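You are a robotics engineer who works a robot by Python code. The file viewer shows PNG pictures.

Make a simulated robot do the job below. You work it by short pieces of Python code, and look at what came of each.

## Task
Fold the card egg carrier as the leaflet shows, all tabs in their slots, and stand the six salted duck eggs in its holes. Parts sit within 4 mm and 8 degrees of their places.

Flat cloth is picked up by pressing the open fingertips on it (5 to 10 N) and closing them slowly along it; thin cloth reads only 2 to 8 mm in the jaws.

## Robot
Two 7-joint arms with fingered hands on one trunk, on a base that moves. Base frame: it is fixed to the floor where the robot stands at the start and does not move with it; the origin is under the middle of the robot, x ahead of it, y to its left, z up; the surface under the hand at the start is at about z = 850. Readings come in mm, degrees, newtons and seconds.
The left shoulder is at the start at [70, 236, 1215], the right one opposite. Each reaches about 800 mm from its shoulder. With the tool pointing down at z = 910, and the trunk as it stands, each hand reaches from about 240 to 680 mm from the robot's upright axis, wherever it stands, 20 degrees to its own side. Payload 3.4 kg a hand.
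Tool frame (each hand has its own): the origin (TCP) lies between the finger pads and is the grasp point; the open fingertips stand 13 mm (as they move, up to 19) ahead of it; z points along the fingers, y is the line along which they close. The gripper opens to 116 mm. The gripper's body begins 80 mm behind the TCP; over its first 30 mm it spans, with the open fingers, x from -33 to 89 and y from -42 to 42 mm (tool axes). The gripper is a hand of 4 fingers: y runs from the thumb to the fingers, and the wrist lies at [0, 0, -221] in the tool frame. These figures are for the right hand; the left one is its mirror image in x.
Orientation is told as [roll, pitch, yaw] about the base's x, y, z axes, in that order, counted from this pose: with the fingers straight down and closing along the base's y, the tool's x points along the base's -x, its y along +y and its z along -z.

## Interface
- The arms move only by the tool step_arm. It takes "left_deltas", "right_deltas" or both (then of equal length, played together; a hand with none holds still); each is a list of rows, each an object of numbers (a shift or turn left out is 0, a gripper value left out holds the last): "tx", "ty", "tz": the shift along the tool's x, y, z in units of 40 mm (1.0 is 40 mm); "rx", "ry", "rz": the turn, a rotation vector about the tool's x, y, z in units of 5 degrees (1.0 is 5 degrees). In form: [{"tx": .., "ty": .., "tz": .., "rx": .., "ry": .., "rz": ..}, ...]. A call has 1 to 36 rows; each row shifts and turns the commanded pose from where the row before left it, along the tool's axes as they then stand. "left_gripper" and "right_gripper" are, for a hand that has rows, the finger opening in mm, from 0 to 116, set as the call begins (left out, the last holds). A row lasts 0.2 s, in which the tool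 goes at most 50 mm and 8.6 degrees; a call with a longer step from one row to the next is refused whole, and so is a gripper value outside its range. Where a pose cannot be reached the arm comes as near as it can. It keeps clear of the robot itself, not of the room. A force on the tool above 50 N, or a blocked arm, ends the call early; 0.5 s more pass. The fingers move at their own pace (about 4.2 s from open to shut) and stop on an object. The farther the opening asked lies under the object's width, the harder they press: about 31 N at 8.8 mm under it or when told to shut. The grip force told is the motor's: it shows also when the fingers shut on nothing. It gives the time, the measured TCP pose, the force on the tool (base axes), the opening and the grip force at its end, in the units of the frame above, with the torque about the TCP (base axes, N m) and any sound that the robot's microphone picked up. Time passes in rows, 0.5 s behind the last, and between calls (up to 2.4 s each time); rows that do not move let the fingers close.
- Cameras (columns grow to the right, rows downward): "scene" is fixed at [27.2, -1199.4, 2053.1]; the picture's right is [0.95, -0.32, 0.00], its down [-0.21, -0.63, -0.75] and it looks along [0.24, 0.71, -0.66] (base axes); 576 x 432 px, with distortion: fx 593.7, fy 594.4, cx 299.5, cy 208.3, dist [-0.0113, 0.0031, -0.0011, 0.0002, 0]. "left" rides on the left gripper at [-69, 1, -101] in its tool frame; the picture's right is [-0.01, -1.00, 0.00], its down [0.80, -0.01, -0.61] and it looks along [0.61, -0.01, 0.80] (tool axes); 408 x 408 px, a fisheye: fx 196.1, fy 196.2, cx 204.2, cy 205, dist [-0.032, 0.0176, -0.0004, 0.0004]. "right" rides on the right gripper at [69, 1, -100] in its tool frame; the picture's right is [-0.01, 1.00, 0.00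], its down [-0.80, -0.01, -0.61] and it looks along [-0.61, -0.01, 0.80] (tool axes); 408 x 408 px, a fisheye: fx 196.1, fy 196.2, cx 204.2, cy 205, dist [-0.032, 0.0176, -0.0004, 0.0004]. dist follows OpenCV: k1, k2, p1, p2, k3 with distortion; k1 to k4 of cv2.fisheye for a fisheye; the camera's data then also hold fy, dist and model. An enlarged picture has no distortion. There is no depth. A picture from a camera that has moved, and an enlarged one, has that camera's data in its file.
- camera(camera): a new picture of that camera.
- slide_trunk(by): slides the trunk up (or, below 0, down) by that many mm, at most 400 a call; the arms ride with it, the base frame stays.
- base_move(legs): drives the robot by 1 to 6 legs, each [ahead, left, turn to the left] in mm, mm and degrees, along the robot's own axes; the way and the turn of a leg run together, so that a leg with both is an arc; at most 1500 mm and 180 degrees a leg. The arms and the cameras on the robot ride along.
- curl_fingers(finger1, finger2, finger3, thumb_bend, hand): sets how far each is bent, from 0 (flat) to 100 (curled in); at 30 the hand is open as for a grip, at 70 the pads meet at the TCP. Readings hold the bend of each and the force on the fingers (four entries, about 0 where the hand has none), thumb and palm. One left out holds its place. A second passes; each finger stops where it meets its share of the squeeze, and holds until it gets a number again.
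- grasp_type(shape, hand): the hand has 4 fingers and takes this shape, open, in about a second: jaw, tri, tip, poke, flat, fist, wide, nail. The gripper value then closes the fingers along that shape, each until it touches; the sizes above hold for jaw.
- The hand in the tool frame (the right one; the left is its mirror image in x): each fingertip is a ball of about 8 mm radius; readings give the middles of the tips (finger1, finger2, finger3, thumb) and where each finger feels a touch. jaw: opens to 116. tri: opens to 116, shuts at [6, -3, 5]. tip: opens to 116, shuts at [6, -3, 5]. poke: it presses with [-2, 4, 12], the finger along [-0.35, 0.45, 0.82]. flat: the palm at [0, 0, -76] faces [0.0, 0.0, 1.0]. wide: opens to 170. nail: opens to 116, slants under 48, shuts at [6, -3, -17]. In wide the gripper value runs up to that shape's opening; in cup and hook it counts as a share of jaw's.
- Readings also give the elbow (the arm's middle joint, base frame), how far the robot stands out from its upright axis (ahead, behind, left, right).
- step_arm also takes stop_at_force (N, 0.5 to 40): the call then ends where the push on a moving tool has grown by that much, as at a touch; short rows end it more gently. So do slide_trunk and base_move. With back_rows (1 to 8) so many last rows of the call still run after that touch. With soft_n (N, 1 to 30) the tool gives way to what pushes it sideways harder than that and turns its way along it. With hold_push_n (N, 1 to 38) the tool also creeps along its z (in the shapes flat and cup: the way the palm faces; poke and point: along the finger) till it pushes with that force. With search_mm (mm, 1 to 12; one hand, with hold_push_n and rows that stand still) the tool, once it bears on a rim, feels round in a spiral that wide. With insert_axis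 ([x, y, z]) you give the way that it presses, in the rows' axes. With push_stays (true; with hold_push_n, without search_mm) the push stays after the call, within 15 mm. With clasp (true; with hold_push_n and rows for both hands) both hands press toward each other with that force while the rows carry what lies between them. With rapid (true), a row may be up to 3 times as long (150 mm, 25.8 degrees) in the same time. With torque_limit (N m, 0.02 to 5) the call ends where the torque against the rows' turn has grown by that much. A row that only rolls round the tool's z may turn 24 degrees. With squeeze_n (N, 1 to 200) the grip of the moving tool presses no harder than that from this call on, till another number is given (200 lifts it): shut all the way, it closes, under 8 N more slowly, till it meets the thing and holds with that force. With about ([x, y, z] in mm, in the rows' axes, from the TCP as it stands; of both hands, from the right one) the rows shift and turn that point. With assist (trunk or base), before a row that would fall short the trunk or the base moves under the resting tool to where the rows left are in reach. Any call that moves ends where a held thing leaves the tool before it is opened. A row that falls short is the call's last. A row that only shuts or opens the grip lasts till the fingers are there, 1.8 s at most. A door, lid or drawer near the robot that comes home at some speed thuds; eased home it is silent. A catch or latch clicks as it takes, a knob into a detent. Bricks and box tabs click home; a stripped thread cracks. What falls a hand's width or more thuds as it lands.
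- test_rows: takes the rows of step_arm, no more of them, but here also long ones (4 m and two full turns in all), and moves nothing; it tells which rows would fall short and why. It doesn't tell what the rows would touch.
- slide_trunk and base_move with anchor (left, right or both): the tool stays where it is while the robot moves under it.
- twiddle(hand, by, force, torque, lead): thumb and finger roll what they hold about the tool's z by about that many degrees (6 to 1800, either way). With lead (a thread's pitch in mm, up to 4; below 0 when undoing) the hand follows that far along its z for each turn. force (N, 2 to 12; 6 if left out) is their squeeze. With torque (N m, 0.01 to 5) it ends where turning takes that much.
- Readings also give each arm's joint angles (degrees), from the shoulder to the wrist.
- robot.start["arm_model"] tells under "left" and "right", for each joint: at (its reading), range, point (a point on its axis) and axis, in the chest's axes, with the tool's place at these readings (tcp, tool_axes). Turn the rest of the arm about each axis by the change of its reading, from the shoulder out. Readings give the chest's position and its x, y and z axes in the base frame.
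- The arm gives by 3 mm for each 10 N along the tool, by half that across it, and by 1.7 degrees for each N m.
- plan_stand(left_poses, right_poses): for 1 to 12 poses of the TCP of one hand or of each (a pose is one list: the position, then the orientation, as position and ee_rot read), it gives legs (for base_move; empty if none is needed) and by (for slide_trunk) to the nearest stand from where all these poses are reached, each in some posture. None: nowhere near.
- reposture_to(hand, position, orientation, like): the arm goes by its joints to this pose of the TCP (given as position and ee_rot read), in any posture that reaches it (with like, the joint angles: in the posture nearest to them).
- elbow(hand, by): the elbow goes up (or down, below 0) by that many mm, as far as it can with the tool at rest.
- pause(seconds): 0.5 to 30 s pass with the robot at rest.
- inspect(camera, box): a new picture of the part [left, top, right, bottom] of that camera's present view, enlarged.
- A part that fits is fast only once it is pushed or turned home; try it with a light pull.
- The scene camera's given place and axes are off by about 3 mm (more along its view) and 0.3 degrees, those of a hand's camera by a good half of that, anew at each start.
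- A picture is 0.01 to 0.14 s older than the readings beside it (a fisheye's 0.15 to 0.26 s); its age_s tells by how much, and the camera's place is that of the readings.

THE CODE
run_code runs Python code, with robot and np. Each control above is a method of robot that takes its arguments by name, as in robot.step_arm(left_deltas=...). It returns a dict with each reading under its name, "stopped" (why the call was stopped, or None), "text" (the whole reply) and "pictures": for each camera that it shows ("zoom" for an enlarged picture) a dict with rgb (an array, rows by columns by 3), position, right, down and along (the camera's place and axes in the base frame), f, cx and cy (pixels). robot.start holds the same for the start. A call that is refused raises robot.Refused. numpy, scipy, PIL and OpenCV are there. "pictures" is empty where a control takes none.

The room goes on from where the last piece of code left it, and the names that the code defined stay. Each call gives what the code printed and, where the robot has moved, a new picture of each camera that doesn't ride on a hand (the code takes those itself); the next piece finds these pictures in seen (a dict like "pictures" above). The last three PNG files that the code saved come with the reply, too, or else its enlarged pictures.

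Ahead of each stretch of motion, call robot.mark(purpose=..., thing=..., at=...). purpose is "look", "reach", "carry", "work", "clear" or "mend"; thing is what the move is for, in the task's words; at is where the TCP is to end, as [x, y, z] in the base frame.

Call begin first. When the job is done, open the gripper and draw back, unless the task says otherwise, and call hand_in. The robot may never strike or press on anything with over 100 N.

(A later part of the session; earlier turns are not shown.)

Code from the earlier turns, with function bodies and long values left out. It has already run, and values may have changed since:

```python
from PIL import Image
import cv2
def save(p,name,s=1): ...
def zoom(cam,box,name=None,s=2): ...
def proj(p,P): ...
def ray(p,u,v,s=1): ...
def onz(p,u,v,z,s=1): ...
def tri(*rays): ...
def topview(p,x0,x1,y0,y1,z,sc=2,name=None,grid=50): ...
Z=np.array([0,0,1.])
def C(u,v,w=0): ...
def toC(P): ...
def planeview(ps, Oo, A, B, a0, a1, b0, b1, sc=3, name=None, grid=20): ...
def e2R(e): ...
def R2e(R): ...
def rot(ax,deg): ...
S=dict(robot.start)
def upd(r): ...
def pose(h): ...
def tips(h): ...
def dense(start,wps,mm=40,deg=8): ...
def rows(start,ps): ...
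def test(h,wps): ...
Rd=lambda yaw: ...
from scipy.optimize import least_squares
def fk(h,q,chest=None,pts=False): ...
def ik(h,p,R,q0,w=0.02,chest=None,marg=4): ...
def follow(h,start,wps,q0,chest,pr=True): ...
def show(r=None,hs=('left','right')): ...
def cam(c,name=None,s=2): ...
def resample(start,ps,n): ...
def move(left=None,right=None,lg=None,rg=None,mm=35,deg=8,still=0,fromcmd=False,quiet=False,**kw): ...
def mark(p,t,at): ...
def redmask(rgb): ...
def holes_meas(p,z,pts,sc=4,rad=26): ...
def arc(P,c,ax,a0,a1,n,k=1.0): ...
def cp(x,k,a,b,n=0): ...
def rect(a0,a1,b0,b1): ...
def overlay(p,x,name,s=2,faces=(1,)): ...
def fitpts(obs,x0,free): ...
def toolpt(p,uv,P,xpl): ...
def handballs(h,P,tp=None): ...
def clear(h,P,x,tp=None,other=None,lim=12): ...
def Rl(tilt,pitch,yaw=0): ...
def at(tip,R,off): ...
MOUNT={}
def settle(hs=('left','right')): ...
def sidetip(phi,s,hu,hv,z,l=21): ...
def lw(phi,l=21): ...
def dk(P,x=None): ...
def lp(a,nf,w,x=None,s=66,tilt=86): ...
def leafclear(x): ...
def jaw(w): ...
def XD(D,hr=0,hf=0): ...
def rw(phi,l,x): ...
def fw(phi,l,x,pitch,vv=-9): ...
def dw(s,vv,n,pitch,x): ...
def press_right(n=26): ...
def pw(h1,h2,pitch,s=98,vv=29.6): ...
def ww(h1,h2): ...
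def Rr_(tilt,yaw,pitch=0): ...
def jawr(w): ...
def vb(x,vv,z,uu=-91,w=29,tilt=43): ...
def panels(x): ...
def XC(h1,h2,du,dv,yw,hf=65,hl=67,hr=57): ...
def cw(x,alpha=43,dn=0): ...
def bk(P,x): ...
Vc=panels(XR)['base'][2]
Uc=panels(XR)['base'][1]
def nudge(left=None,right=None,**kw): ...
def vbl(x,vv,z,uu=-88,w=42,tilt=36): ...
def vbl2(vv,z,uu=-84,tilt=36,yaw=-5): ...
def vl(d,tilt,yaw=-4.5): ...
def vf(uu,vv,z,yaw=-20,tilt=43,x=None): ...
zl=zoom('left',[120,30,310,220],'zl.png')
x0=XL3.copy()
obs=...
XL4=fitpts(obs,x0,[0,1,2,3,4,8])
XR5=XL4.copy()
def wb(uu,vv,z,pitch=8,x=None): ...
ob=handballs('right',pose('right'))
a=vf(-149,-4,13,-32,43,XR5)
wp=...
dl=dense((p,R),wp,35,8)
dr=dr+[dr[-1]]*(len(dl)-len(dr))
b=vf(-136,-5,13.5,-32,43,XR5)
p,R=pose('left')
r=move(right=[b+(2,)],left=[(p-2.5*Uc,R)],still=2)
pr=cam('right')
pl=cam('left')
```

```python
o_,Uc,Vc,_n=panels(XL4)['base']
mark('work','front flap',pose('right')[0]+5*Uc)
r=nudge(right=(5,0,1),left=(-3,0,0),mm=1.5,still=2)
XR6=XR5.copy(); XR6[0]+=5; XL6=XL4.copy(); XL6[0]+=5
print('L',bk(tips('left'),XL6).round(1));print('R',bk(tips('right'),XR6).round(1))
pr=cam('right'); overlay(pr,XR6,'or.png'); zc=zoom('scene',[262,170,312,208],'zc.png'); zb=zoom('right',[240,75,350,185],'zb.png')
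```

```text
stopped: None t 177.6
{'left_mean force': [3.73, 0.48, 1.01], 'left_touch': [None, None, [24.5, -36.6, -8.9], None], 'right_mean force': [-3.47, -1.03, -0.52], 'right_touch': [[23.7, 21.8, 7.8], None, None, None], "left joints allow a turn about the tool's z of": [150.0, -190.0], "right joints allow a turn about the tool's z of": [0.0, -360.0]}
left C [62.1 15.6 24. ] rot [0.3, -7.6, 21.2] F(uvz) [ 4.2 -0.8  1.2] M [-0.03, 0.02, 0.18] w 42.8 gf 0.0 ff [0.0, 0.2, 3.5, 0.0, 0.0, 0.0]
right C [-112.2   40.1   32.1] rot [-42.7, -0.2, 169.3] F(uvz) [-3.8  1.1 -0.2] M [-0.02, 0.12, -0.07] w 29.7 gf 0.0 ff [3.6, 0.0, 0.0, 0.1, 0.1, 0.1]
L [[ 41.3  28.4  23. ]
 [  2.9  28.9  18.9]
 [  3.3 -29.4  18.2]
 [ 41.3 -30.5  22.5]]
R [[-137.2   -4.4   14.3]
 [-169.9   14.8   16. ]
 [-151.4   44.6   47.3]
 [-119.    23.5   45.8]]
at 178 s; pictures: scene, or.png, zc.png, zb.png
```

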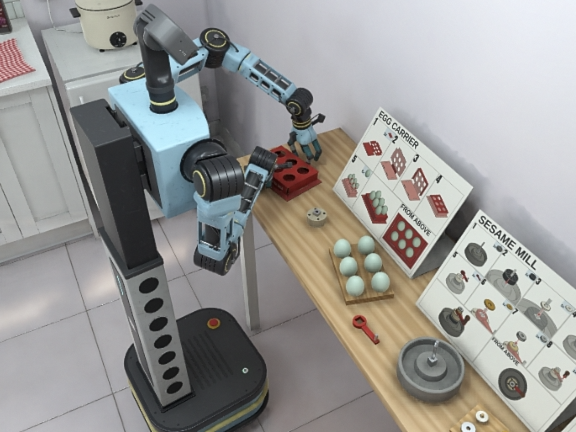

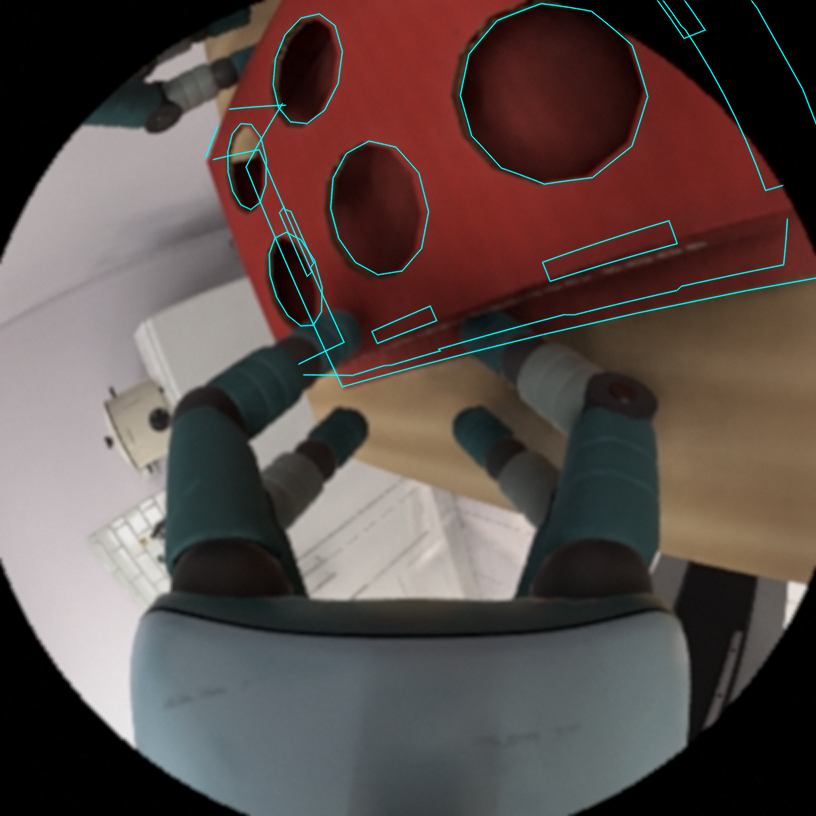

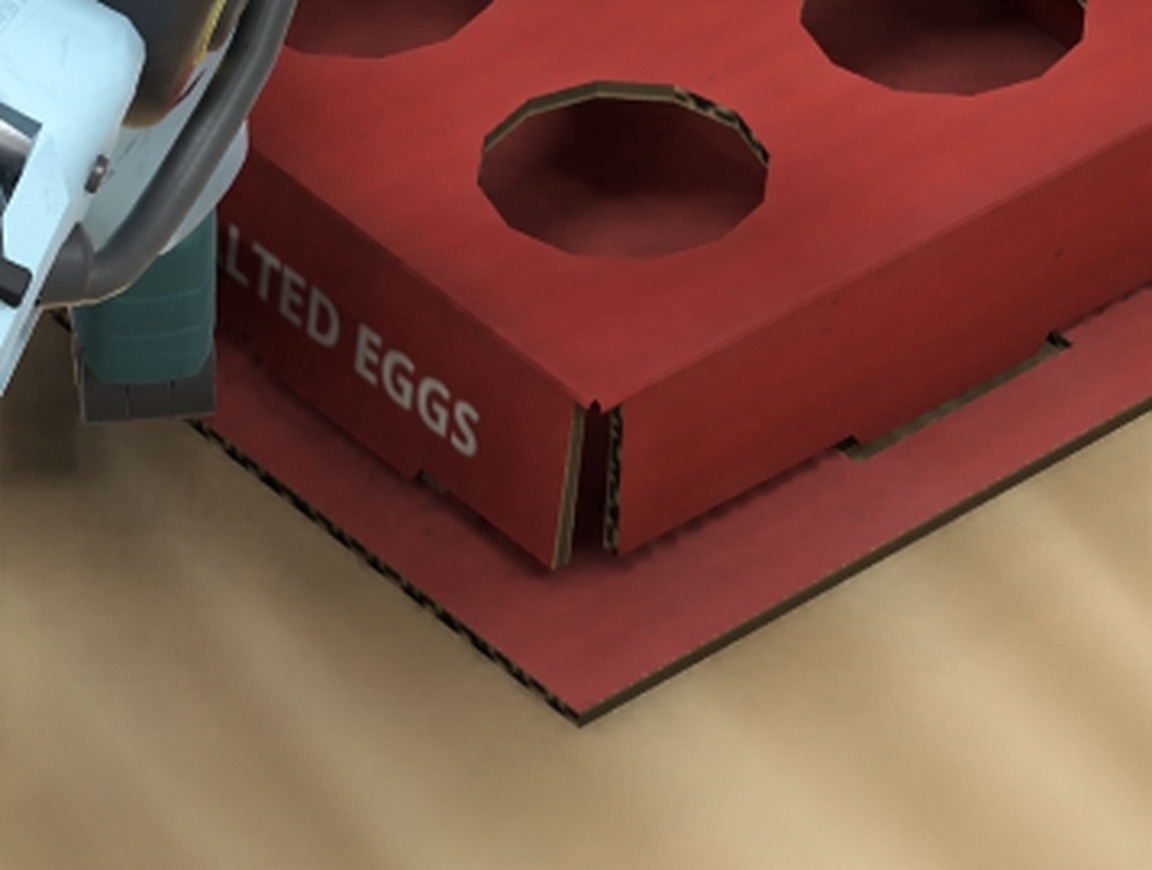

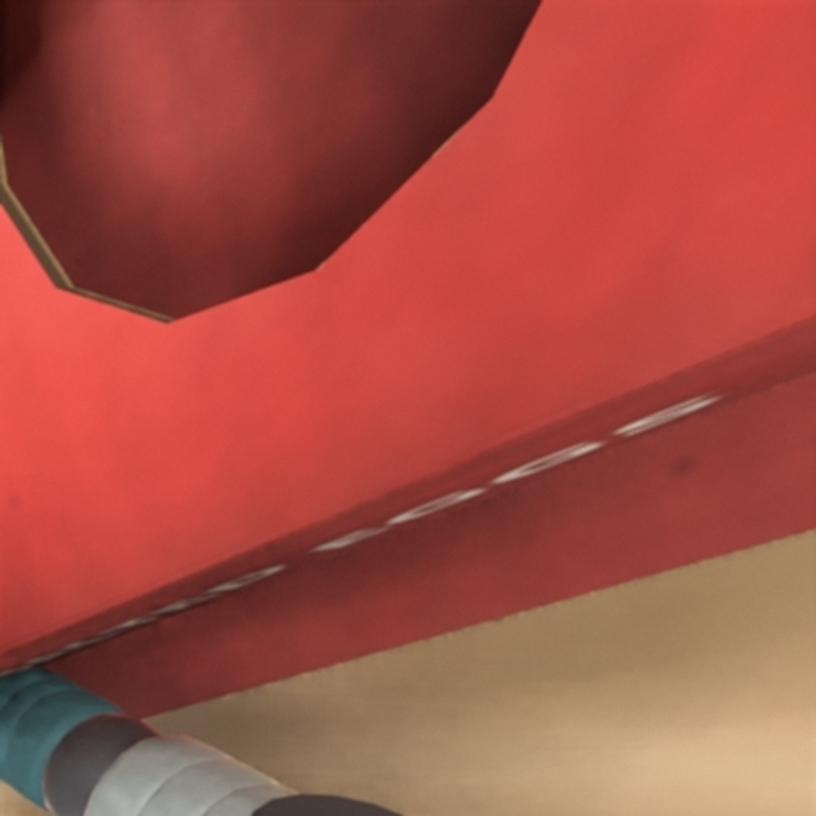

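```python
mark('work','front flap',pose('left')[0]-3*Uc)
r=nudge(left=(-3,0,0),mm=1.5,still=2)
XR6=XR5.copy(); XR6[0]+=2; XL6=XL4.copy(); XL6[0]+=2; XR6[5]=90
print('L',bk(tips('left'),XL6).round(1));print('R',bk(tips('right'),XR6).round(1)); print(S['right_joint angles'])
pr=cam('right'); overlay(pr,XR6,'or.png'); zc=zoom('scene',[262,170,312,208],'zc.png')
```

```text
stopped: None t 178.9
{'left_mean force': [4.31, 1.14, 1.58], 'left_touch': [None, [26.3, 35.4, -7.8], [25.4, -36.9, -9.8], None], 'right_mean force': [-4.6, -0.83, -0.84], 'right_touch': [[24.0, 20.2, 7.2], None, None, None], "left joints allow a turn about the tool's z of": [150.0, -190.0]}
left C [59.2 15.  24.2] rot [0.3, -7.6, 21.3] F(uvz) [ 4.1 -0.5  1.5] M [-0.02, 0.05, 0.13] w 42.8 gf 0.1 ff [0.0, 0.8, 4.4, 0.0, 0.1, 0.1]
right C [-111.9   40.2   31.9] rot [-42.7, -0.4, 169.2] F(uvz) [-3.9  0.9 -0.2] M [-0.01, 0.12, -0.08] w 29.4 gf 0.2 ff [4.2, 0.0, 0.0, 0.1, 0.0, 0.0]
L [[ 42.3  28.8  22.3]
 [  4.   29.4  18.2]
 [  4.3 -29.   17.6]
 [ 42.2 -30.1  21.8]]
R [[-134.2   -4.1   14.2]
 [-166.9   15.1   15.9]
 [-148.4   44.8   47.2]
 [-115.9   23.7   45.7]]
[-8.1, -5.1, -37.3, 118.9, 11.8, -78.0, 150.7]
at 179 s; pictures: scene, or.png, zc.png
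```

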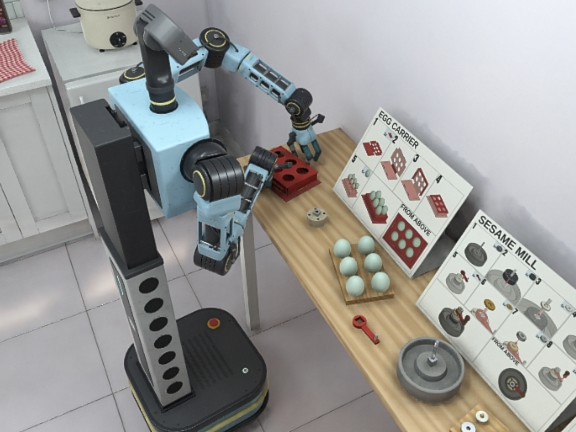

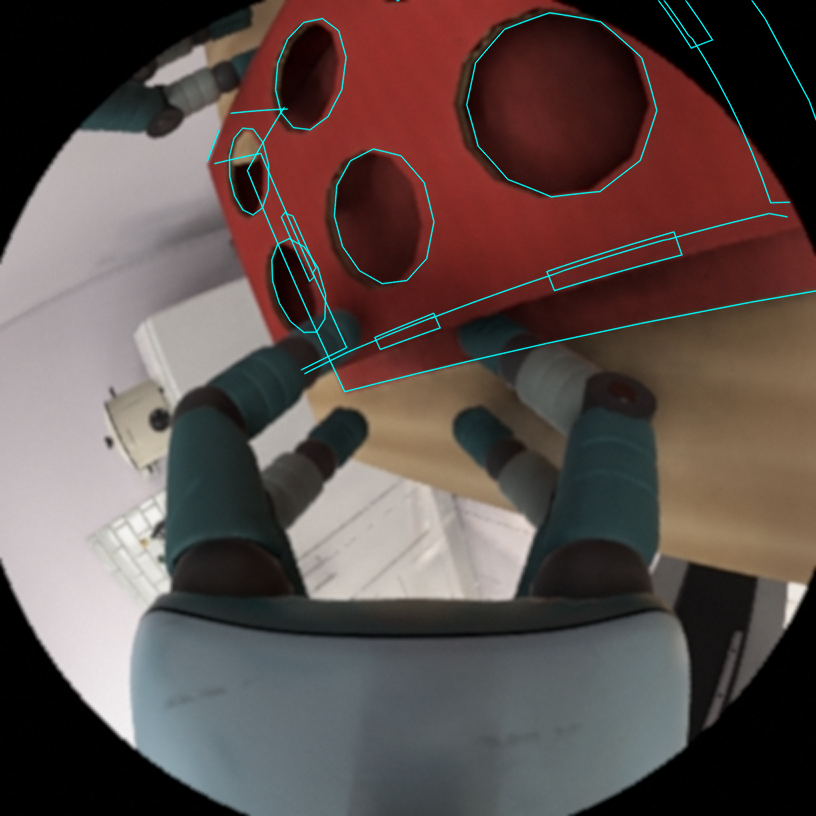

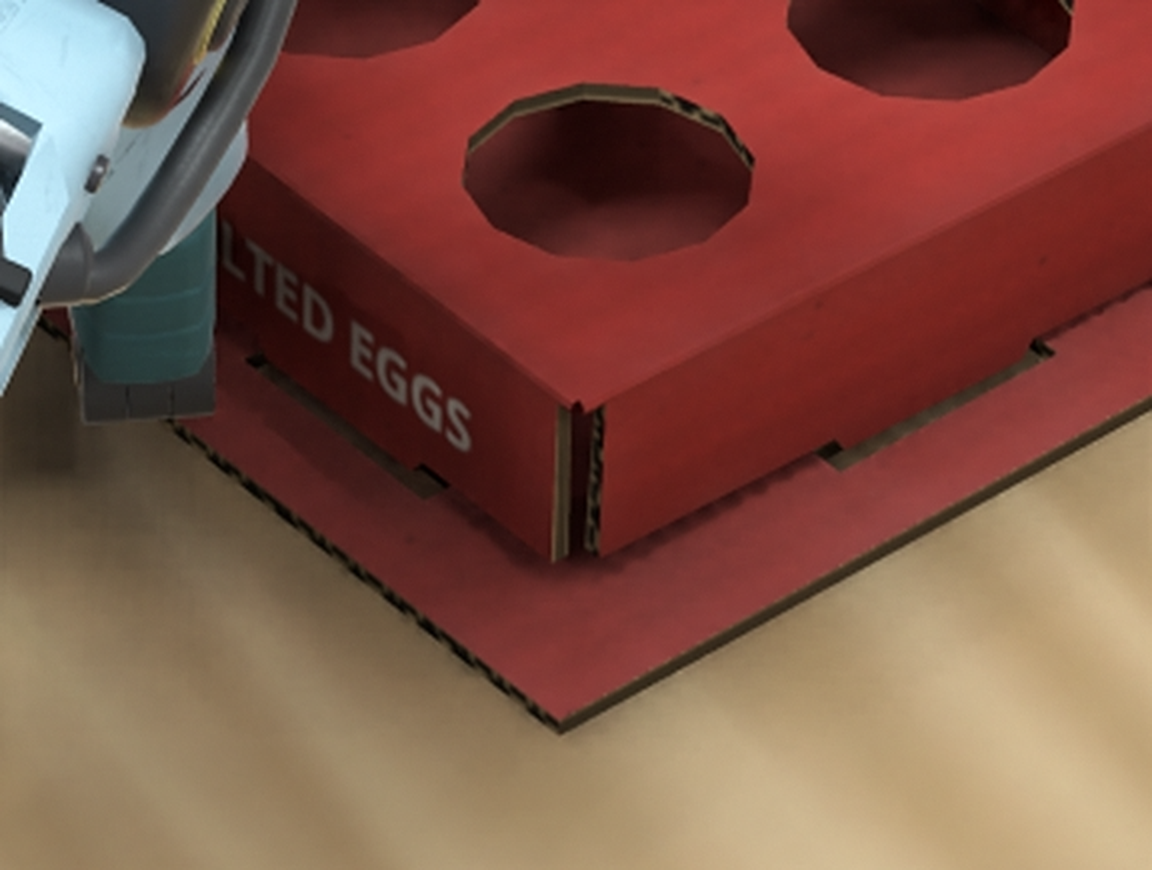

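```python
p,R=pose('right'); t1=p+R@np.array([19,22.5,5]); print(bk(t1,XR6))
ax=R[:,0]
def rollr(d,ang): return at(t1+d[0]*Uc+d[1]*Vc+d[2]*Z,rot(ax,ang)@R,[19,22.5,5])
a=rollr((0,0,0),-4); b=rollr((0,0,-3),-9)
for P in (a,b): print(bk(P[0]+jawr(29)@P[1].T,XR6).round(1))
test('right',[a,b])
assert bk(b[0]+jawr(29)@b[1].T,XR6)[3,2]<39
mark('work','front tabs',b[0])
r=move(right=[a,b+(1,)],deg=2,still=2); settle()
print('R',bk(tips('right'),XR6).round(1))
zc=zoom('scene',[262,170,312,208],'zc.png')
```

```text
[-133.8   -3.8   15. ]
[[-133.8   -3.8   15. ]
 [-166.    16.5   15.1]
 [-147.2   46.1   43.2]
 [-115.    25.9   43.1]]
[[-133.8   -3.8   12. ]
 [-166.    16.5   12.1]
 [-145.9   48.1   37.1]
 [-113.8   27.8   37. ]]
right every row is in reach
right fingertips at the last pose, as now bent (base frame): [[394.0, 228.0, 862.0], [357.0, 235.0, 863.0], [364.0, 272.0, 889.0], [401.0, 265.0, 887.0]]
stopped: None t 181.0
heard click, click
{'left_mean force': [3.48, 0.93, 1.58], 'left_touch': [None, [25.1, 35.2, -7.7], [25.0, -36.8, -8.4], None], 'right_mean force': [-4.79, -1.4, 1.56], 'right_touch': [[23.7, 18.4, 5.6], None, None, [19.4, -20.5, 12.1]], "right joints allow a turn about the tool's z of": [0.0, -360.0], 'heard': 'click, click'}
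left C [58.7 14.9 24.3] rot [0.4, -7.5, 21.2] F(uvz) [ 4.6 -0.8  1.4] M [-0.01, 0.01, 0.12] w 42.4 gf 0.0 ff [0.0, 1.2, 3.4, 0.0, 0.1, 0.1]
right C [-109.9   42.1   28. ] rot [-34.0, -0.1, 168.8] F(uvz) [-5.6 -0.   1.7] M [0.08, 0.02, -0.14] w 30.3 gf 0.0 ff [4.0, 0.1, 0.0, 0.1, 3.4, 0.0]
R [[-133.7   -4.8   13. ]
 [-166.2   14.7   14.8]
 [-145.3   48.    40.5]
 [-114.5   27.4   39. ]]
at 181 s; pictures: scene, zc.png
```

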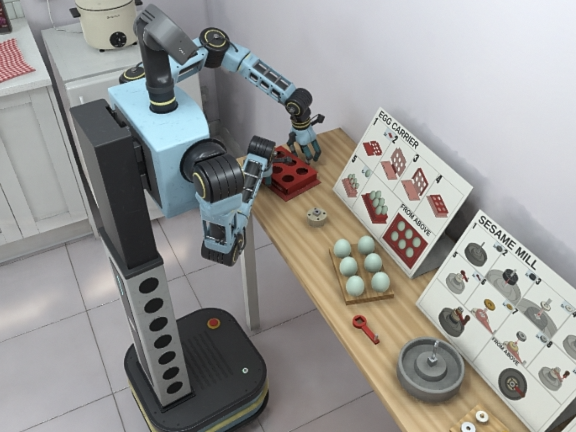

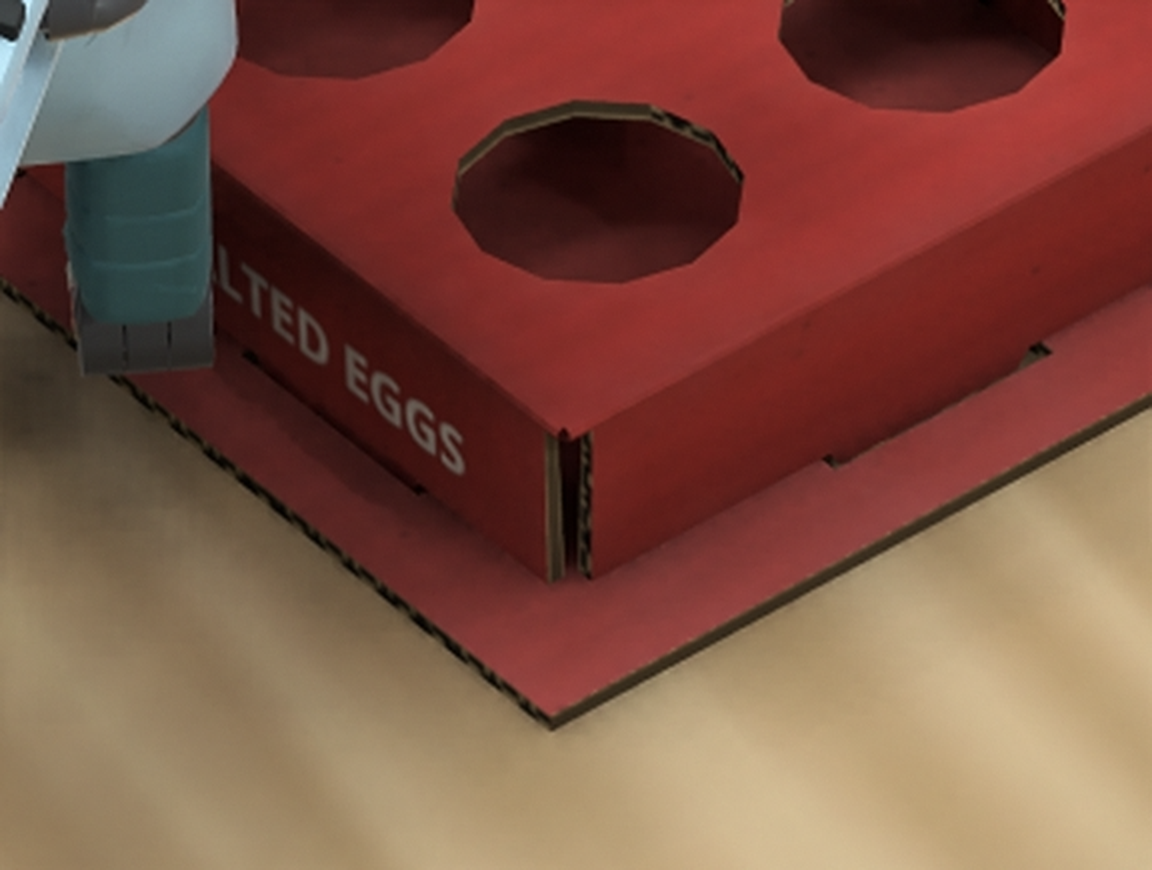

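```python
p,R=pose('right'); t1=p+R@np.array([19,22.5,5]); ax=R[:,0]
b=rollr((-1.2,-0.8,-1.5),-2.5)
mark('work','all four tabs',b[0])
r=move(right=[b+(1,)],deg=1,still=2); settle()
print('R',bk(tips('right'),XR6).round(1))
zc=zoom('scene',[262,170,312,208],'zc.png'); ze=zoom('scene',[315,225,415,300],'ze.png'); zf=zoom('scene',[335,160,455,270],'zf.png')
```

```text
stopped: None t 182.7
{'left_mean force': [3.76, 1.42, 1.09], 'left_touch': [None, [25.5, 34.3, -8.3], [25.1, -37.0, -8.9], None], 'right_mean force': [-2.94, -2.39, 6.29], 'right_touch': [[23.5, 19.4, 5.9], None, None, [19.2, -24.7, 12.6]], "right joints allow a turn about the tool's z of": [0.0, -360.0]}
left C [58.5 14.8 24.3] rot [0.4, -7.5, 21.1] F(uvz) [ 3.9  0.4 -0.3] M [-0.05, 0.07, 0.03] w 42.4 gf 0.0 ff [0.1, 1.2, 3.3, 0.0, 0.0, 0.0]
right C [-110.3   42.    27.7] rot [-32.2, 0.0, 168.8] F(uvz) [-3.9 -0.7  6. ] M [0.13, -0.11, -0.08] w 31.3 gf 0.1 ff [3.5, 0.0, 0.1, 0.1, 7.0, 0.0]
R [[-134.5   -3.4   14.1]
 [-167.3   14.9   15.5]
 [-145.9   48.9   39.9]
 [-113.7   28.1   40.5]]
at 183 s; pictures: scene, zc.png, ze.png, zf.png
```

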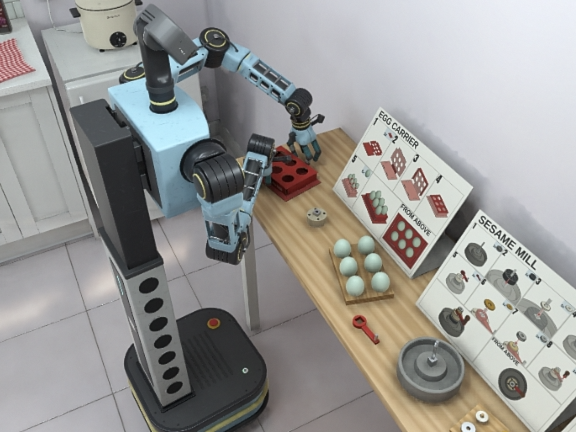

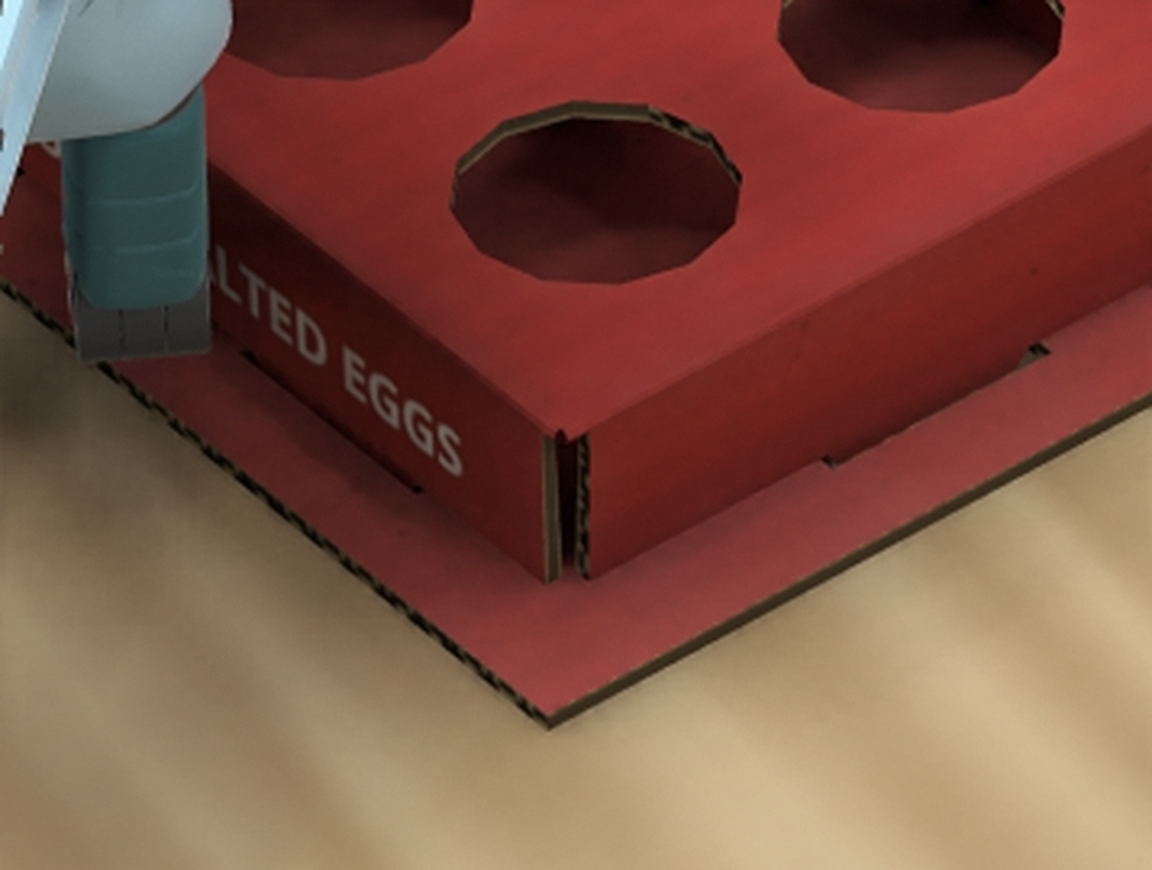

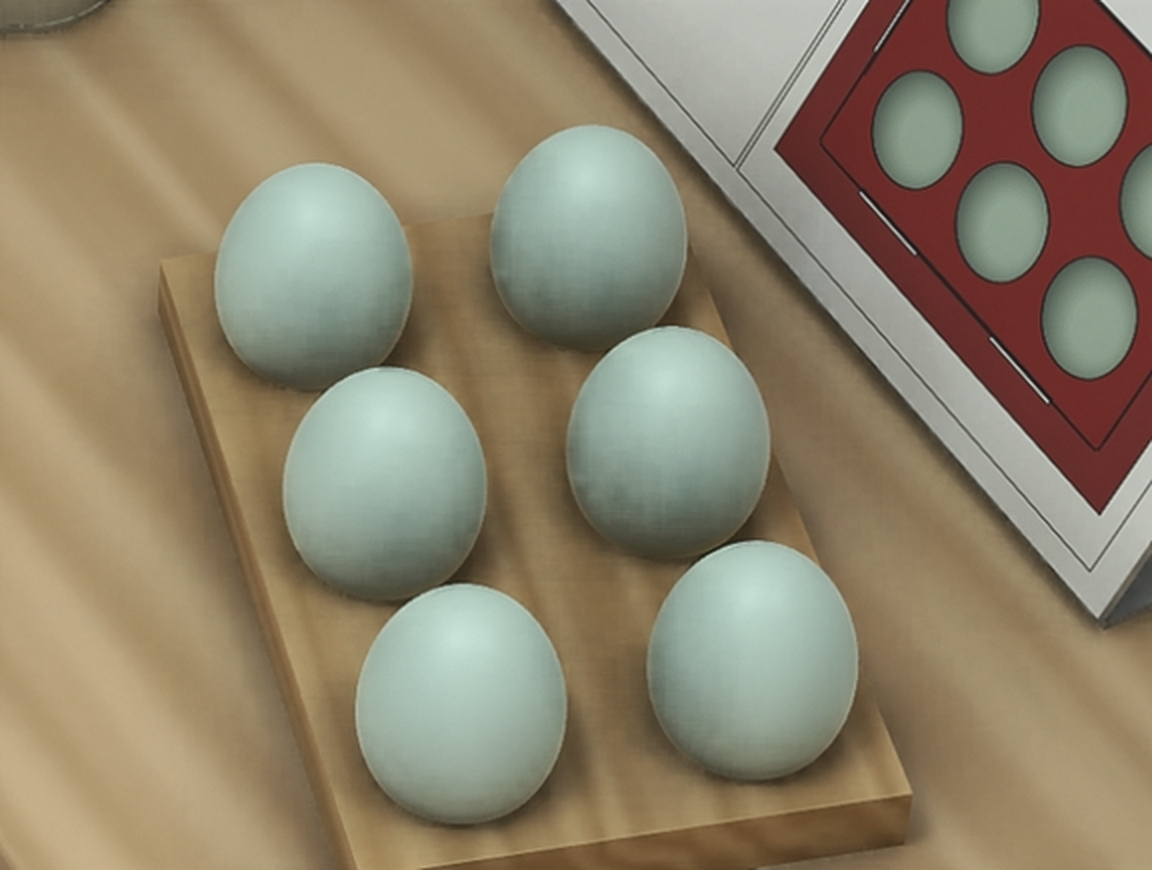

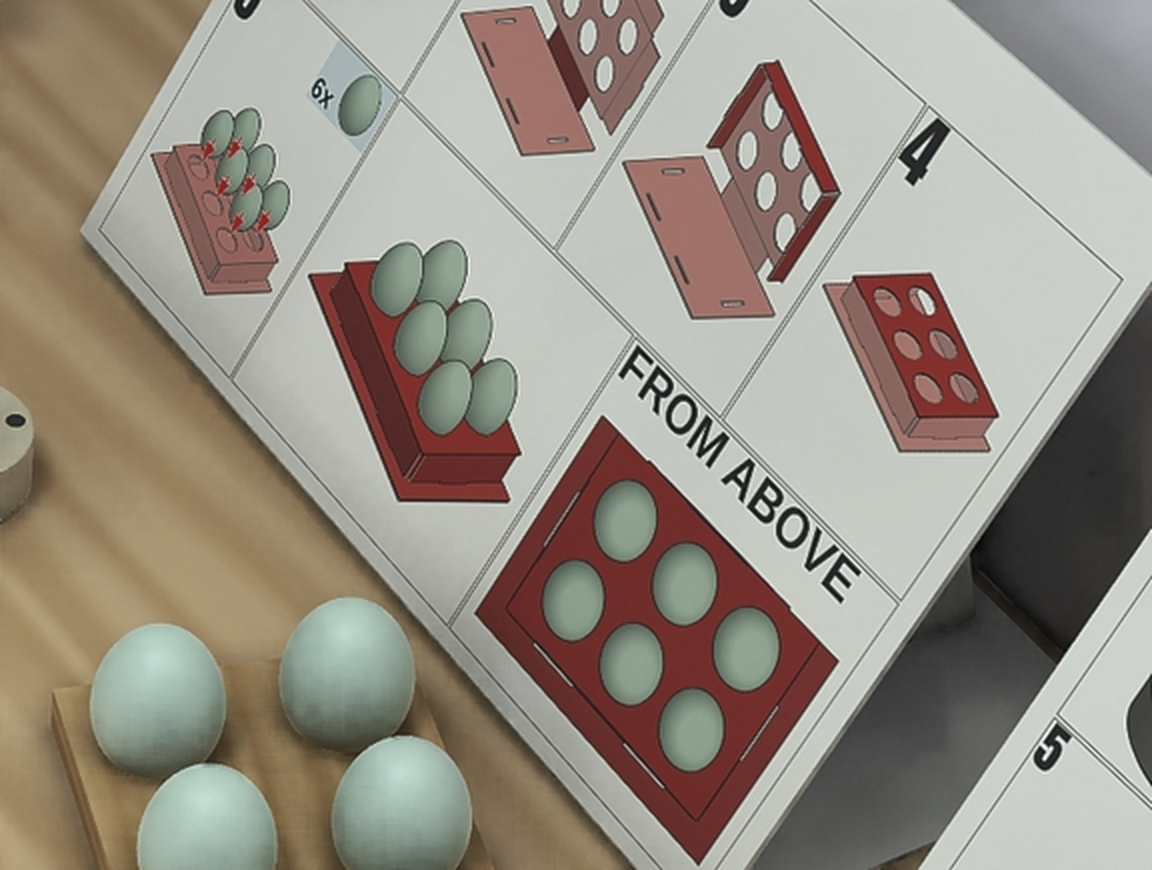

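```python
from scipy.ndimage import map_coordinates, gaussian_filter
EA,EB=23.5,31.
def eax(e): a=np.array([np.tan(np.radians(e[3])),np.tan(np.radians(e[4])),1.]); return a/np.linalg.norm(a)
def eM(e):
    n=eax(e); return np.eye(3)/e[5]+np.outer(n,n)*(1/e[6]-1/e[5])
def outline(p,e,N=90):
    M=eM(e); o=M@(p['position']-e[:3]); d=np.linalg.norm(o); k=o/d
    a=np.cross(k,[0.3,0.5,0.8]); a/=np.linalg.norm(a); b=np.cross(k,a); t=np.linspace(0,2*np.pi,N,endpoint=False)
    Q=k/d+np.sqrt(1-1/d**2)*(np.cos(t)[:,None]*a+np.sin(t)[:,None]*b)
    return proj(p,e[:3]+Q@np.linalg.inv(M).T)
def chroma(p):
    if '_c' not in p:
        im=np.asarray(p['rgb']).astype(float); p['_c']=gaussian_filter(im[...,1]-im[...,0],0.8); p['_l']=gaussian_filter(im[...,1]+im[...,0],0.8)
    return p['_c'],p['_l']
def edges(p,e,W,cin=(0.012,0.16),cout=0.0):
    c,l=chroma(p); uv=outline(p,e); t=np.roll(uv,-1,0)-np.roll(uv,1,0); n=np.stack([t[:,1],-t[:,0]],1); n/=np.linalg.norm(n,axis=1)[:,None]
    if ((uv-uv.mean(0))*n).sum()<0: n=-n
    s=np.arange(-W-5,W+5.01,0.25); out=[]; H,Wd=c.shape
    for q,m in zip(uv,n):
        P=q+s[:,None]*m
        if P.min()<0 or P[:,0].max()>Wd-1 or P[:,1].max()>H-1: continue
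        v=map_coordinates(c,[P[:,1],P[:,0]],order=1); L=map_coordinates(l,[P[:,1],P[:,0]],order=1); r=v/L
        k=16; g=v[:-2*k]-v[2*k:]; ok=(r[:-2*k]>cin[0])&(r[:-2*k]<cin[1])&(r[2*k:]<cout)
        g2=(v[k-4:-k-4]-v[k+4:len(v)-k+4])*ok
        i=g2.argmax()
        if g2[i]>3: out.append(P[i+k])
    return np.array(out).reshape(-1,2)
def fitegg(ps,e0,free=(0,1,2,3,4),Ws=(20,10,5,3),pr=True,prior=None,**kw):
    e=np.array(e0,float); free=list(free)
    for W in Ws:
        RS=[];E=[]
        for p in ps:
            pts=edges(p,e,W,**kw); E.append(pts)
            RS+=[np.r_[ray(p,u,v,1)] for u,v in pts]
        RS=np.array(RS)
        def f(y):
            e[free]=y; M=eM(e); o=(RS[:,:3]-e[:3])@M; d=RS[:,3:]@M; d/=np.linalg.norm(d,axis=1)[:,None]
            return (np.linalg.norm(np.cross(o,d),axis=1)-1)*e[5]
        s=least_squares(f,e[free].copy(),loss='soft_l1',f_scale=0.25); res=f(s.x)
    if pr: print('egg',e.round(1),'n',[len(x) for x in E],'res %.2f'%np.median(abs(res)))
    for p,x in zip(ps,E): p.setdefault('_E',[]).append(x)
    return e.copy()
def drawegg(p,es,name,s=2):
    im=cv2.resize(np.asarray(p['rgb']).astype(np.uint8),None,fx=s,fy=s,interpolation=cv2.INTER_CUBIC)
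    for e in es:
        uv=(outline(p,e)+.5)*s-.5; cv2.polylines(im,[np.round(uv*16).astype(np.int32)],True,(0,0,255),1,cv2.LINE_AA,4)
    for x in p.get('_E',[]):
        for q in x: cv2.circle(im,tuple(int(round(a)) for a in (q+.5)*s-.5),2,(255,255,0),-1)
    if name: Image.fromarray(im).save(name)
    return im
EG=[]
for uv in [(313,277),(588,238),(384,485),(668,443),(461,705),(753,661)]:
    c=onz(ze,*uv,893,2); EG.append(fitegg([ze],np.r_[c,0,0,EA,EB],free=(0,1,5,6),Ws=(6,3,3)))
drawegg(ze,EG,'e.png');
```

```text
egg [ 498.1 -153.   893.     0.     0.    23.2   30.5] n [73] res 0.22
egg [ 565.2 -161.9  893.     0.     0.    23.2   30.6] n [70] res 0.12
egg [ 489.3 -220.2  893.     0.     0.    23.3   30. ] n [75] res 0.21
egg [ 556.4 -229.   893.     0.     0.    23.2   30.5] n [73] res 0.13
egg [ 480.6 -287.4  893.     0.     0.    23.4   29.8] n [84] res 0.21
egg [ 547.7 -296.1  893.     0.     0.    23.3   29.8] n [80] res 0.20
at 183 s; pictures: e.png
```

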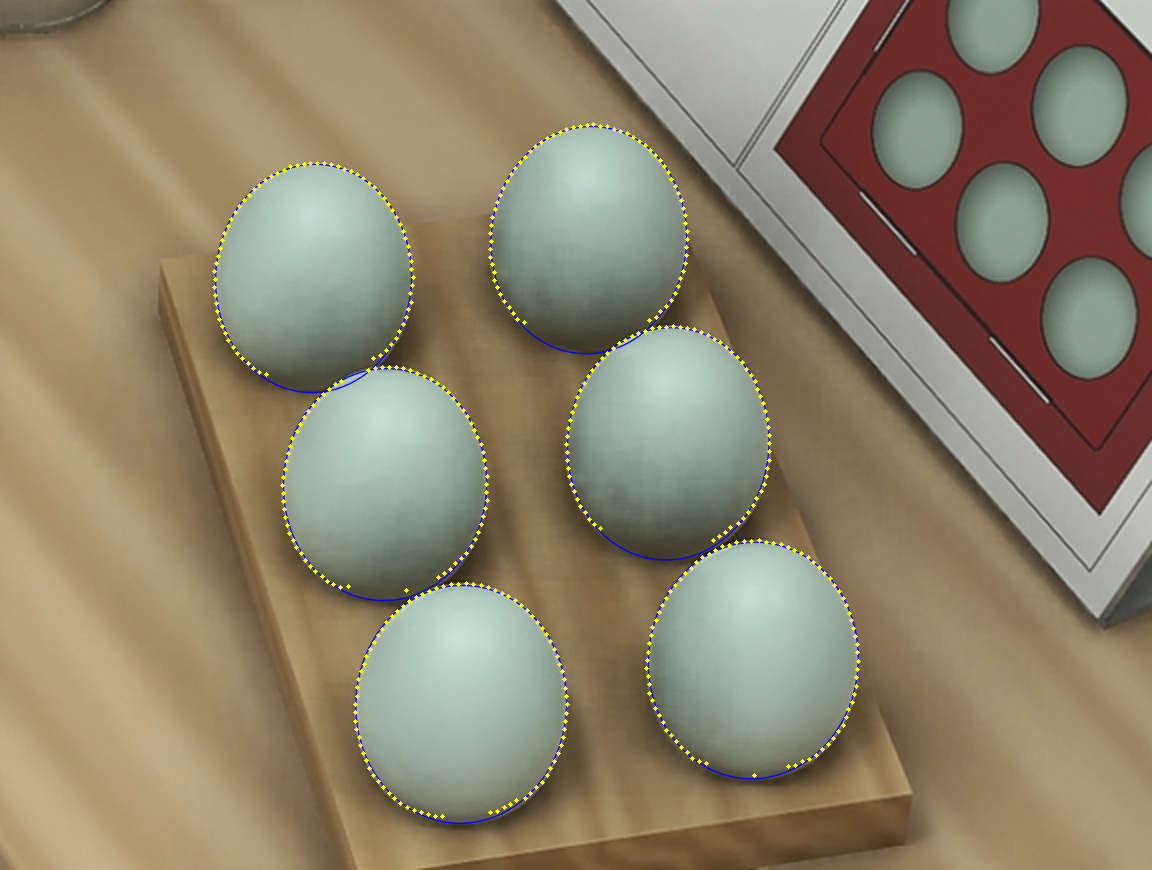

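```python
EA,EB=23.2,30.5
th=np.linspace(-np.pi/2,np.pi/2,181); PROF=np.stack([EA*np.cos(th),EB*np.sin(th)],1)
def edist(c,r,ctr):
    d=c-ctr; q=np.stack([np.hypot(d[:,0],d[:,1]),d[:,2]],1)
    ds=np.linalg.norm(q[:,None]-PROF[None],axis=2).min(1); ins=(q[:,0]/EA)**2+(q[:,1]/EB)**2<1
    return np.where(ins,-ds,ds)-r
def fing(w,R,dz,dy=0):
    out=[]
    for t in jawr(w):
        s=np.sign(t[1]); m=np.array([t[0],s*24,-80.]); d=t-m; L=np.linalg.norm(d); hh=np.sqrt(50.5**2-L*L/4); n=np.array([0,d[2],-d[1]])/L*s; pip=m+d/2+hh*n
        out.append([(t+(pip-t)*f-[0,0,5])@R.T+[0,dy,dz] for f in np.linspace(0,1,26)])
    return np.array(out)
for tilt in (0,6,12):
  R=rot(np.array([1.,0,0]),tilt)@Rd(180)
  for dz in (0,4,8):
    for w in (34,40,46):
        F=fing(w,R,dz); 
        print(tilt,dz,w,'own',[round(edist(f,8,np.zeros(3)).min(),1) for f in F[[0,3]]],'nb58 %.1f'%edist(F[3],8,np.array([0,58,0.])).min(),'nb68 L %.1f R %.1f'%(edist(F[3],8,np.array([0,67.7,0.])).min(),edist(F[0],8,np.array([0,-67.7,0.])).min()))
```

```text
0 0 34 own [np.float64(0.2), np.float64(0.2)] nb58 1.1 nb68 L 7.9 R 7.9
0 0 40 own [np.float64(2.6), np.float64(2.6)] nb58 -0.3 nb68 L 6.6 R 6.6
0 0 46 own [np.float64(5.2), np.float64(5.2)] nb58 -1.7 nb68 L 5.2 R 5.2
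0 4 34 own [np.float64(0.4), np.float64(0.4)] nb58 2.8 nb68 L 9.8 R 9.8
0 4 40 own [np.float64(2.8), np.float64(2.8)] nb58 1.3 nb68 L 8.3 R 8.3
0 4 46 own [np.float64(5.3), np.float64(5.3)] nb58 -0.3 nb68 L 6.7 R 6.7
0 8 34 own [np.float64(0.9), np.float64(0.9)] nb58 4.6 nb68 L 11.7 R 11.7
0 8 40 own [np.float64(3.3), np.float64(3.3)] nb58 2.9 nb68 L 10.1 R 10.1
0 8 46 own [np.float64(5.8), np.float64(5.8)] nb58 1.2 nb68 L 8.3 R 8.3
6 0 34 own [np.float64(0.2), np.float64(0.2)] nb58 4.0 nb68 L 11.5 R 4.0
6 0 40 own [np.float64(2.6), np.float64(2.6)] nb58 2.3 nb68 L 9.9 R 2.9
6 0 46 own [np.float64(5.1), np.float64(5.1)] nb58 0.6 nb68 L 8.2 R 1.7
6 4 34 own [np.float64(0.1), np.float64(0.5)] nb58 5.4 nb68 L 13.1 R 6.0
6 4 40 own [np.float64(2.5), np.float64(3.0)] nb58 3.7 nb68 L 11.3 R 4.8
6 4 46 own [np.float64(5.0), np.float64(5.5)] nb58 1.8 nb68 L 9.5 R 3.5
6 8 34 own [np.float64(0.4), np.float64(1.3)] nb58 6.9 nb68 L 14.6 R 8.1
6 8 40 own [np.float64(2.8), np.float64(3.7)] nb58 5.0 nb68 L 12.8 R 6.8
6 8 46 own [np.float64(5.2), np.float64(6.2)] nb58 3.0 nb68 L 10.8 R 5.3
12 0 34 own [np.float64(0.0), np.float64(0.0)] nb58 6.4 nb68 L 14.5 R -0.2
12 0 40 own [np.float64(2.5), np.float64(2.5)] nb58 4.5 nb68 L 12.6 R -1.1
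12 0 46 own [np.float64(5.0), np.float64(5.0)] nb58 2.6 nb68 L 10.6 R -2.0
12 4 34 own [np.float64(-0.2), np.float64(0.7)] nb58 7.6 nb68 L 15.7 R 1.9
12 4 40 own [np.float64(2.2), np.float64(3.1)] nb58 5.6 nb68 L 13.7 R 1.0
12 4 46 own [np.float64(4.6), np.float64(5.6)] nb58 3.4 nb68 L 11.5 R -0.1
12 8 34 own [np.float64(-0.1), np.float64(1.6)] nb58 8.8 nb68 L 17.0 R 4.2
12 8 40 own [np.float64(2.2), np.float64(4.0)] nb58 6.6 nb68 L 14.8 R 3.1
12 8 46 own [np.float64(4.6), np.float64(6.5)] nb58 4.4 nb68 L 12.5 R 1.9
at 183 s; pictures: none, as the robot has not moved
```

```python
RT=Rr_(8,-31.4); RC=Rr_(8,-2.5)
def gp(c,R,dz=4): return at(np.asarray(c[:3])+dz*Z,R,[0,0,5])
p,R=pose('right')
wr=[(p-9*Uc+6*Z,R,5),(p-20*Uc+60*Z,R,25),(np.array([440,0,1000.]),Rr_(15,-33)),gp(EG[4],RT,80)]
h=cp(XR6,'base',-35,58,47.5); print(h)
test('right',wr+[gp(EG[4],RT),gp(EG[4],RT,80),gp(h,RC,75),gp(h,RC)])
ch=(np.array(S['chest position']),np.array(S['chest axes']))
pL,RL=pose('left')
for tcp,Rk in [((-150,195,85),Rl(45,35,0)),((-170,190,80),Rl(35,55,0)),((-150,190,80),Rl(20,65,-20))]:
    P=cp(XL6,'base',*tcp); c=P+Rk@MOUNT['left'][0]; al=(Rk@MOUNT['left'][1])
    d=cp(XL6,'base',-64,0,45)-c; print(bk(c,XL6).round(0),(d@al/np.linalg.norm(d)).round(2),np.degrees(np.arctan2(d[1],d[0])).round(0),np.linalg.norm(d).round(0))
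    test('left',[(pL+10*Uc+10*Z,RL),(cp(XL6,'base',20,160,80),Rl(20,10,0)),(P,Rk)])
```

```text
[463.5 323.1 897.6]
right right hand would fall short: row 3, 7, 8 (row 3: joint 6, 7 at its end (1 is at the shoulder); short by 98.0 mm and 7.0 degrees; no clear posture reaches the last pose from here; it does with the base 100.0 mm ahead and 0.0 to the left; it does with the tool turned by [11.0, -28.0, -4.0] degrees about the base axes; with assist the robot looks for a place from which the rows are in reach)
right fingertips at the last pose, as now bent (base frame): [[488.0, 310.0, 893.0], [454.0, 294.0, 895.0], [437.0, 337.0, 901.0], [472.0, 352.0, 900.0]]
[-135.  267.  184.] [ 0.3 -0.5  0.8] -54.0 310.0
left every row is in reach
left fingertips at the last pose, as now bent (base frame): [[330.0, 439.0, 929.0], [301.0, 427.0, 907.0], [297.0, 379.0, 940.0], [324.0, 392.0, 963.0]]
[-199.  247.  185.] [ 0.3 -0.5  0.8] -40.0 315.0
left every row is in reach
left fingertips at the last pose, as now bent (base frame): [[310.0, 430.0, 936.0], [289.0, 421.0, 905.0], [285.0, 366.0, 924.0], [304.0, 375.0, 955.0]]
[-192.  240.  184.] [ 0.3 -0.5  0.8] -40.0 306.0
left every row is in reach
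left fingertips at the last pose, as now bent (base frame): [[331.0, 433.0, 944.0], [314.0, 433.0, 909.0], [301.0, 377.0, 917.0], [316.0, 378.0, 952.0]]
at 183 s; pictures: scene
```

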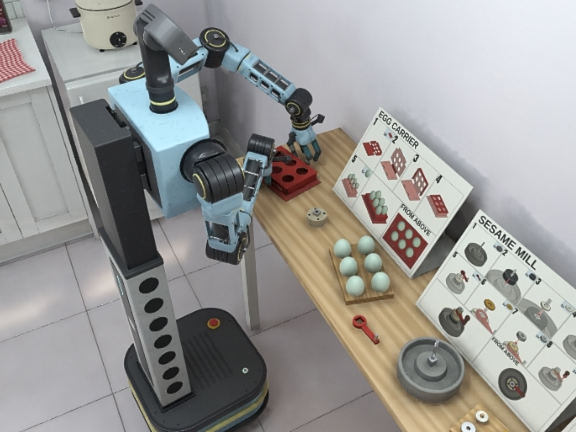

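```python
HB=[(-35,58),(-93,58),(-35,0),(-93,0),(-35,-58),(-93,-58)]
def pl_(P): return [float(a) for a in np.r_[P[0],R2e(P[1])]]
ps=[pl_(gp(cp(XR6,'base',u,v,47.5),RC,dz)) for u,v in (HB[0],HB[1],HB[4]) for dz in (4,70)]+[pl_(gp(EG[i],RT,dz)) for i in (0,4,5) for dz in (4,75)]
r=robot.plan_stand(right_poses=ps); print(r['text'])
print(robot.start['right_joint angles'],robot.start['right_ee_rot'],robot.start['left_joint angles'],robot.start['left_ee_rot'])
print({k:S[k] for k in S if 'stand' in k or 'base' in k})
def chest_(x,y,a,z=1215.3): Rz=rot(Z,a); return (np.array([x,y,z])+Rz@[4.5,0,0],Rz)
for b in [(52.5,55.6,14.7),(52.5,55.6,35),(80,90,25)]:
    chs=chest_(*b); print(b)
    for q0 in ([60,40,-90,90,20,-70,120],[60,40,-90,90,-150,70,-50]):
        for nm,P in (('egg4',gp(EG[4],RT)),('egg0up',gp(EG[0],RT,75)),('h0',gp(h,RC)),('h0up',gp(h,RC,70)),('h1',gp(cp(XR6,'base',-93,58,47.5),RC))):
            q,e_=ik('right',P[0],P[1],np.array(q0,float),chest=chs); print('  ',nm,q.round(0),round(e_,1),fk('right',q,chs,True)[3].round(0))
```

```text
legs: [[0.0, 75.0, 0.0], [0.0, 0.0, 15.0]]
by: 0.0
[-6.3, 141.0, 31.7, 119.5, -36.8, 79.8, 132.6] [0.0, 0.0, 0.0] [83.4, 46.4, -63.0, 108.6, -87.2, 112.5, -28.2] [0.0, 0.2, 0.1]
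{'stands out': [612.0, 263.0, 392.0, 294.0]}
(52.5, 55.6, 14.7)
   egg4 [ 71. 105. -92. 117.  92. -65. 123.] 0.0 [ 213. -428. 1228.]
   egg0up [ 72.  88. -77. 126.  91. -80. 150.] 0.0 [ 288. -408. 1210.]
   h0 [ 62. -17. -65.  52.  53. -91. 144.] 0.0 [ 378.    5. 1107.]
   h0up [ 68. -17. -62.  56.  57. -98. 147.] 0.0 [ 389.    7. 1134.]
   h1 [ 56. -10. -68.  73.  52. -96. 156.] 0.0 [ 381.  -26. 1077.]
   egg4 [ 70. 105. -91. 117. -88.  65. -57.] 0.0 [ 213. -428. 1229.]
   egg0up [ 72.  88. -77. 126. -89.  80. -30.] 0.0 [ 288. -408. 1210.]
   h0 [  65.  -16.  -70.   52. -121.   88.  -34.] 0.0 [ 384.    3. 1116.]
   h0up [  71.  -16.  -66.   56. -118.   95.  -32.] 0.0 [ 395.    4. 1143.]
   h1 [  60.   -9.  -73.   73. -122.   92.  -22.] 0.0 [ 392.  -29. 1090.]
(52.5, 55.6, 35)
   egg4 [  78.  140. -105.  121.   94.  -63.  110.] 0.0 [ 203. -366. 1247.]
   egg0up [ 80. 129. -89. 138.  94. -75. 140.] 0.0 [ 257. -370. 1241.]
   h0 [ 58.  17. -64.  86.  60. -93. 163.] 0.0 [ 471.   -8. 1082.]
   h0up [  64.   17.  -61.   89.   66. -100.  165.] 0.0 [ 481.    0. 1110.]
   h1 [  47.   16.  -58.   99.   51. -102.  168.] 0.0 [ 445.  -20. 1042.]
   egg4 [  77.  140. -105.  121.  -85.   62.  -70.] 0.0 [ 206. -366. 1253.]
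   egg0up [ 79. 129. -89. 138. -85.  74. -40.] 0.0 [ 258. -370. 1244.]
   h0 [  61.   19.  -69.   86. -116.   90.  -16.] 0.0 [ 479.  -10. 1097.]
   h0up [  68.   19.  -66.   89. -110.   97.  -13.] 0.0 [ 489.   -3. 1125.]
   h1 [  58.   21.  -71.   99. -117.   92.   -6.] 0.0 [ 478.  -24. 1085.]
(80, 90, 25)
   egg4 [  77.  130. -103.  121.   94.  -64.  109.] 0.0 [ 201. -364. 1243.]
   egg0up [ 79. 119. -87. 137.  94. -75. 139.] 0.0 [ 255. -368. 1238.]
   h0 [ 56.   8. -67.  87.  57. -96. 161.] 0.0 [ 463.   -6. 1073.]
   h0up [  63.    8.  -63.   89.   63. -102.  164.] 0.0 [ 476.    3. 1102.]
   h1 [  48.    9.  -65.  100.   52. -102.  168.] 0.0 [ 445.  -20. 1042.]
   egg4 [  76.  130. -102.  121.  -85.   63.  -71.] 0.0 [ 203. -364. 1248.]
   egg0up [ 78. 119. -87. 137. -86.  75. -41.] 0.0 [ 255. -367. 1240.]
   h0 [  60.   10.  -71.   87. -118.   92.  -17.] 0.0 [ 473.   -9. 1088.]
   h0up [  67.    9.  -68.   89. -112.   99.  -14.] 0.0 [ 485.   -2. 1118.]
   h1 [  57.   12.  -73.  100. -120.   95.   -7.] 0.0 [ 470.  -24. 1074.]
at 183 s; pictures: scene
```

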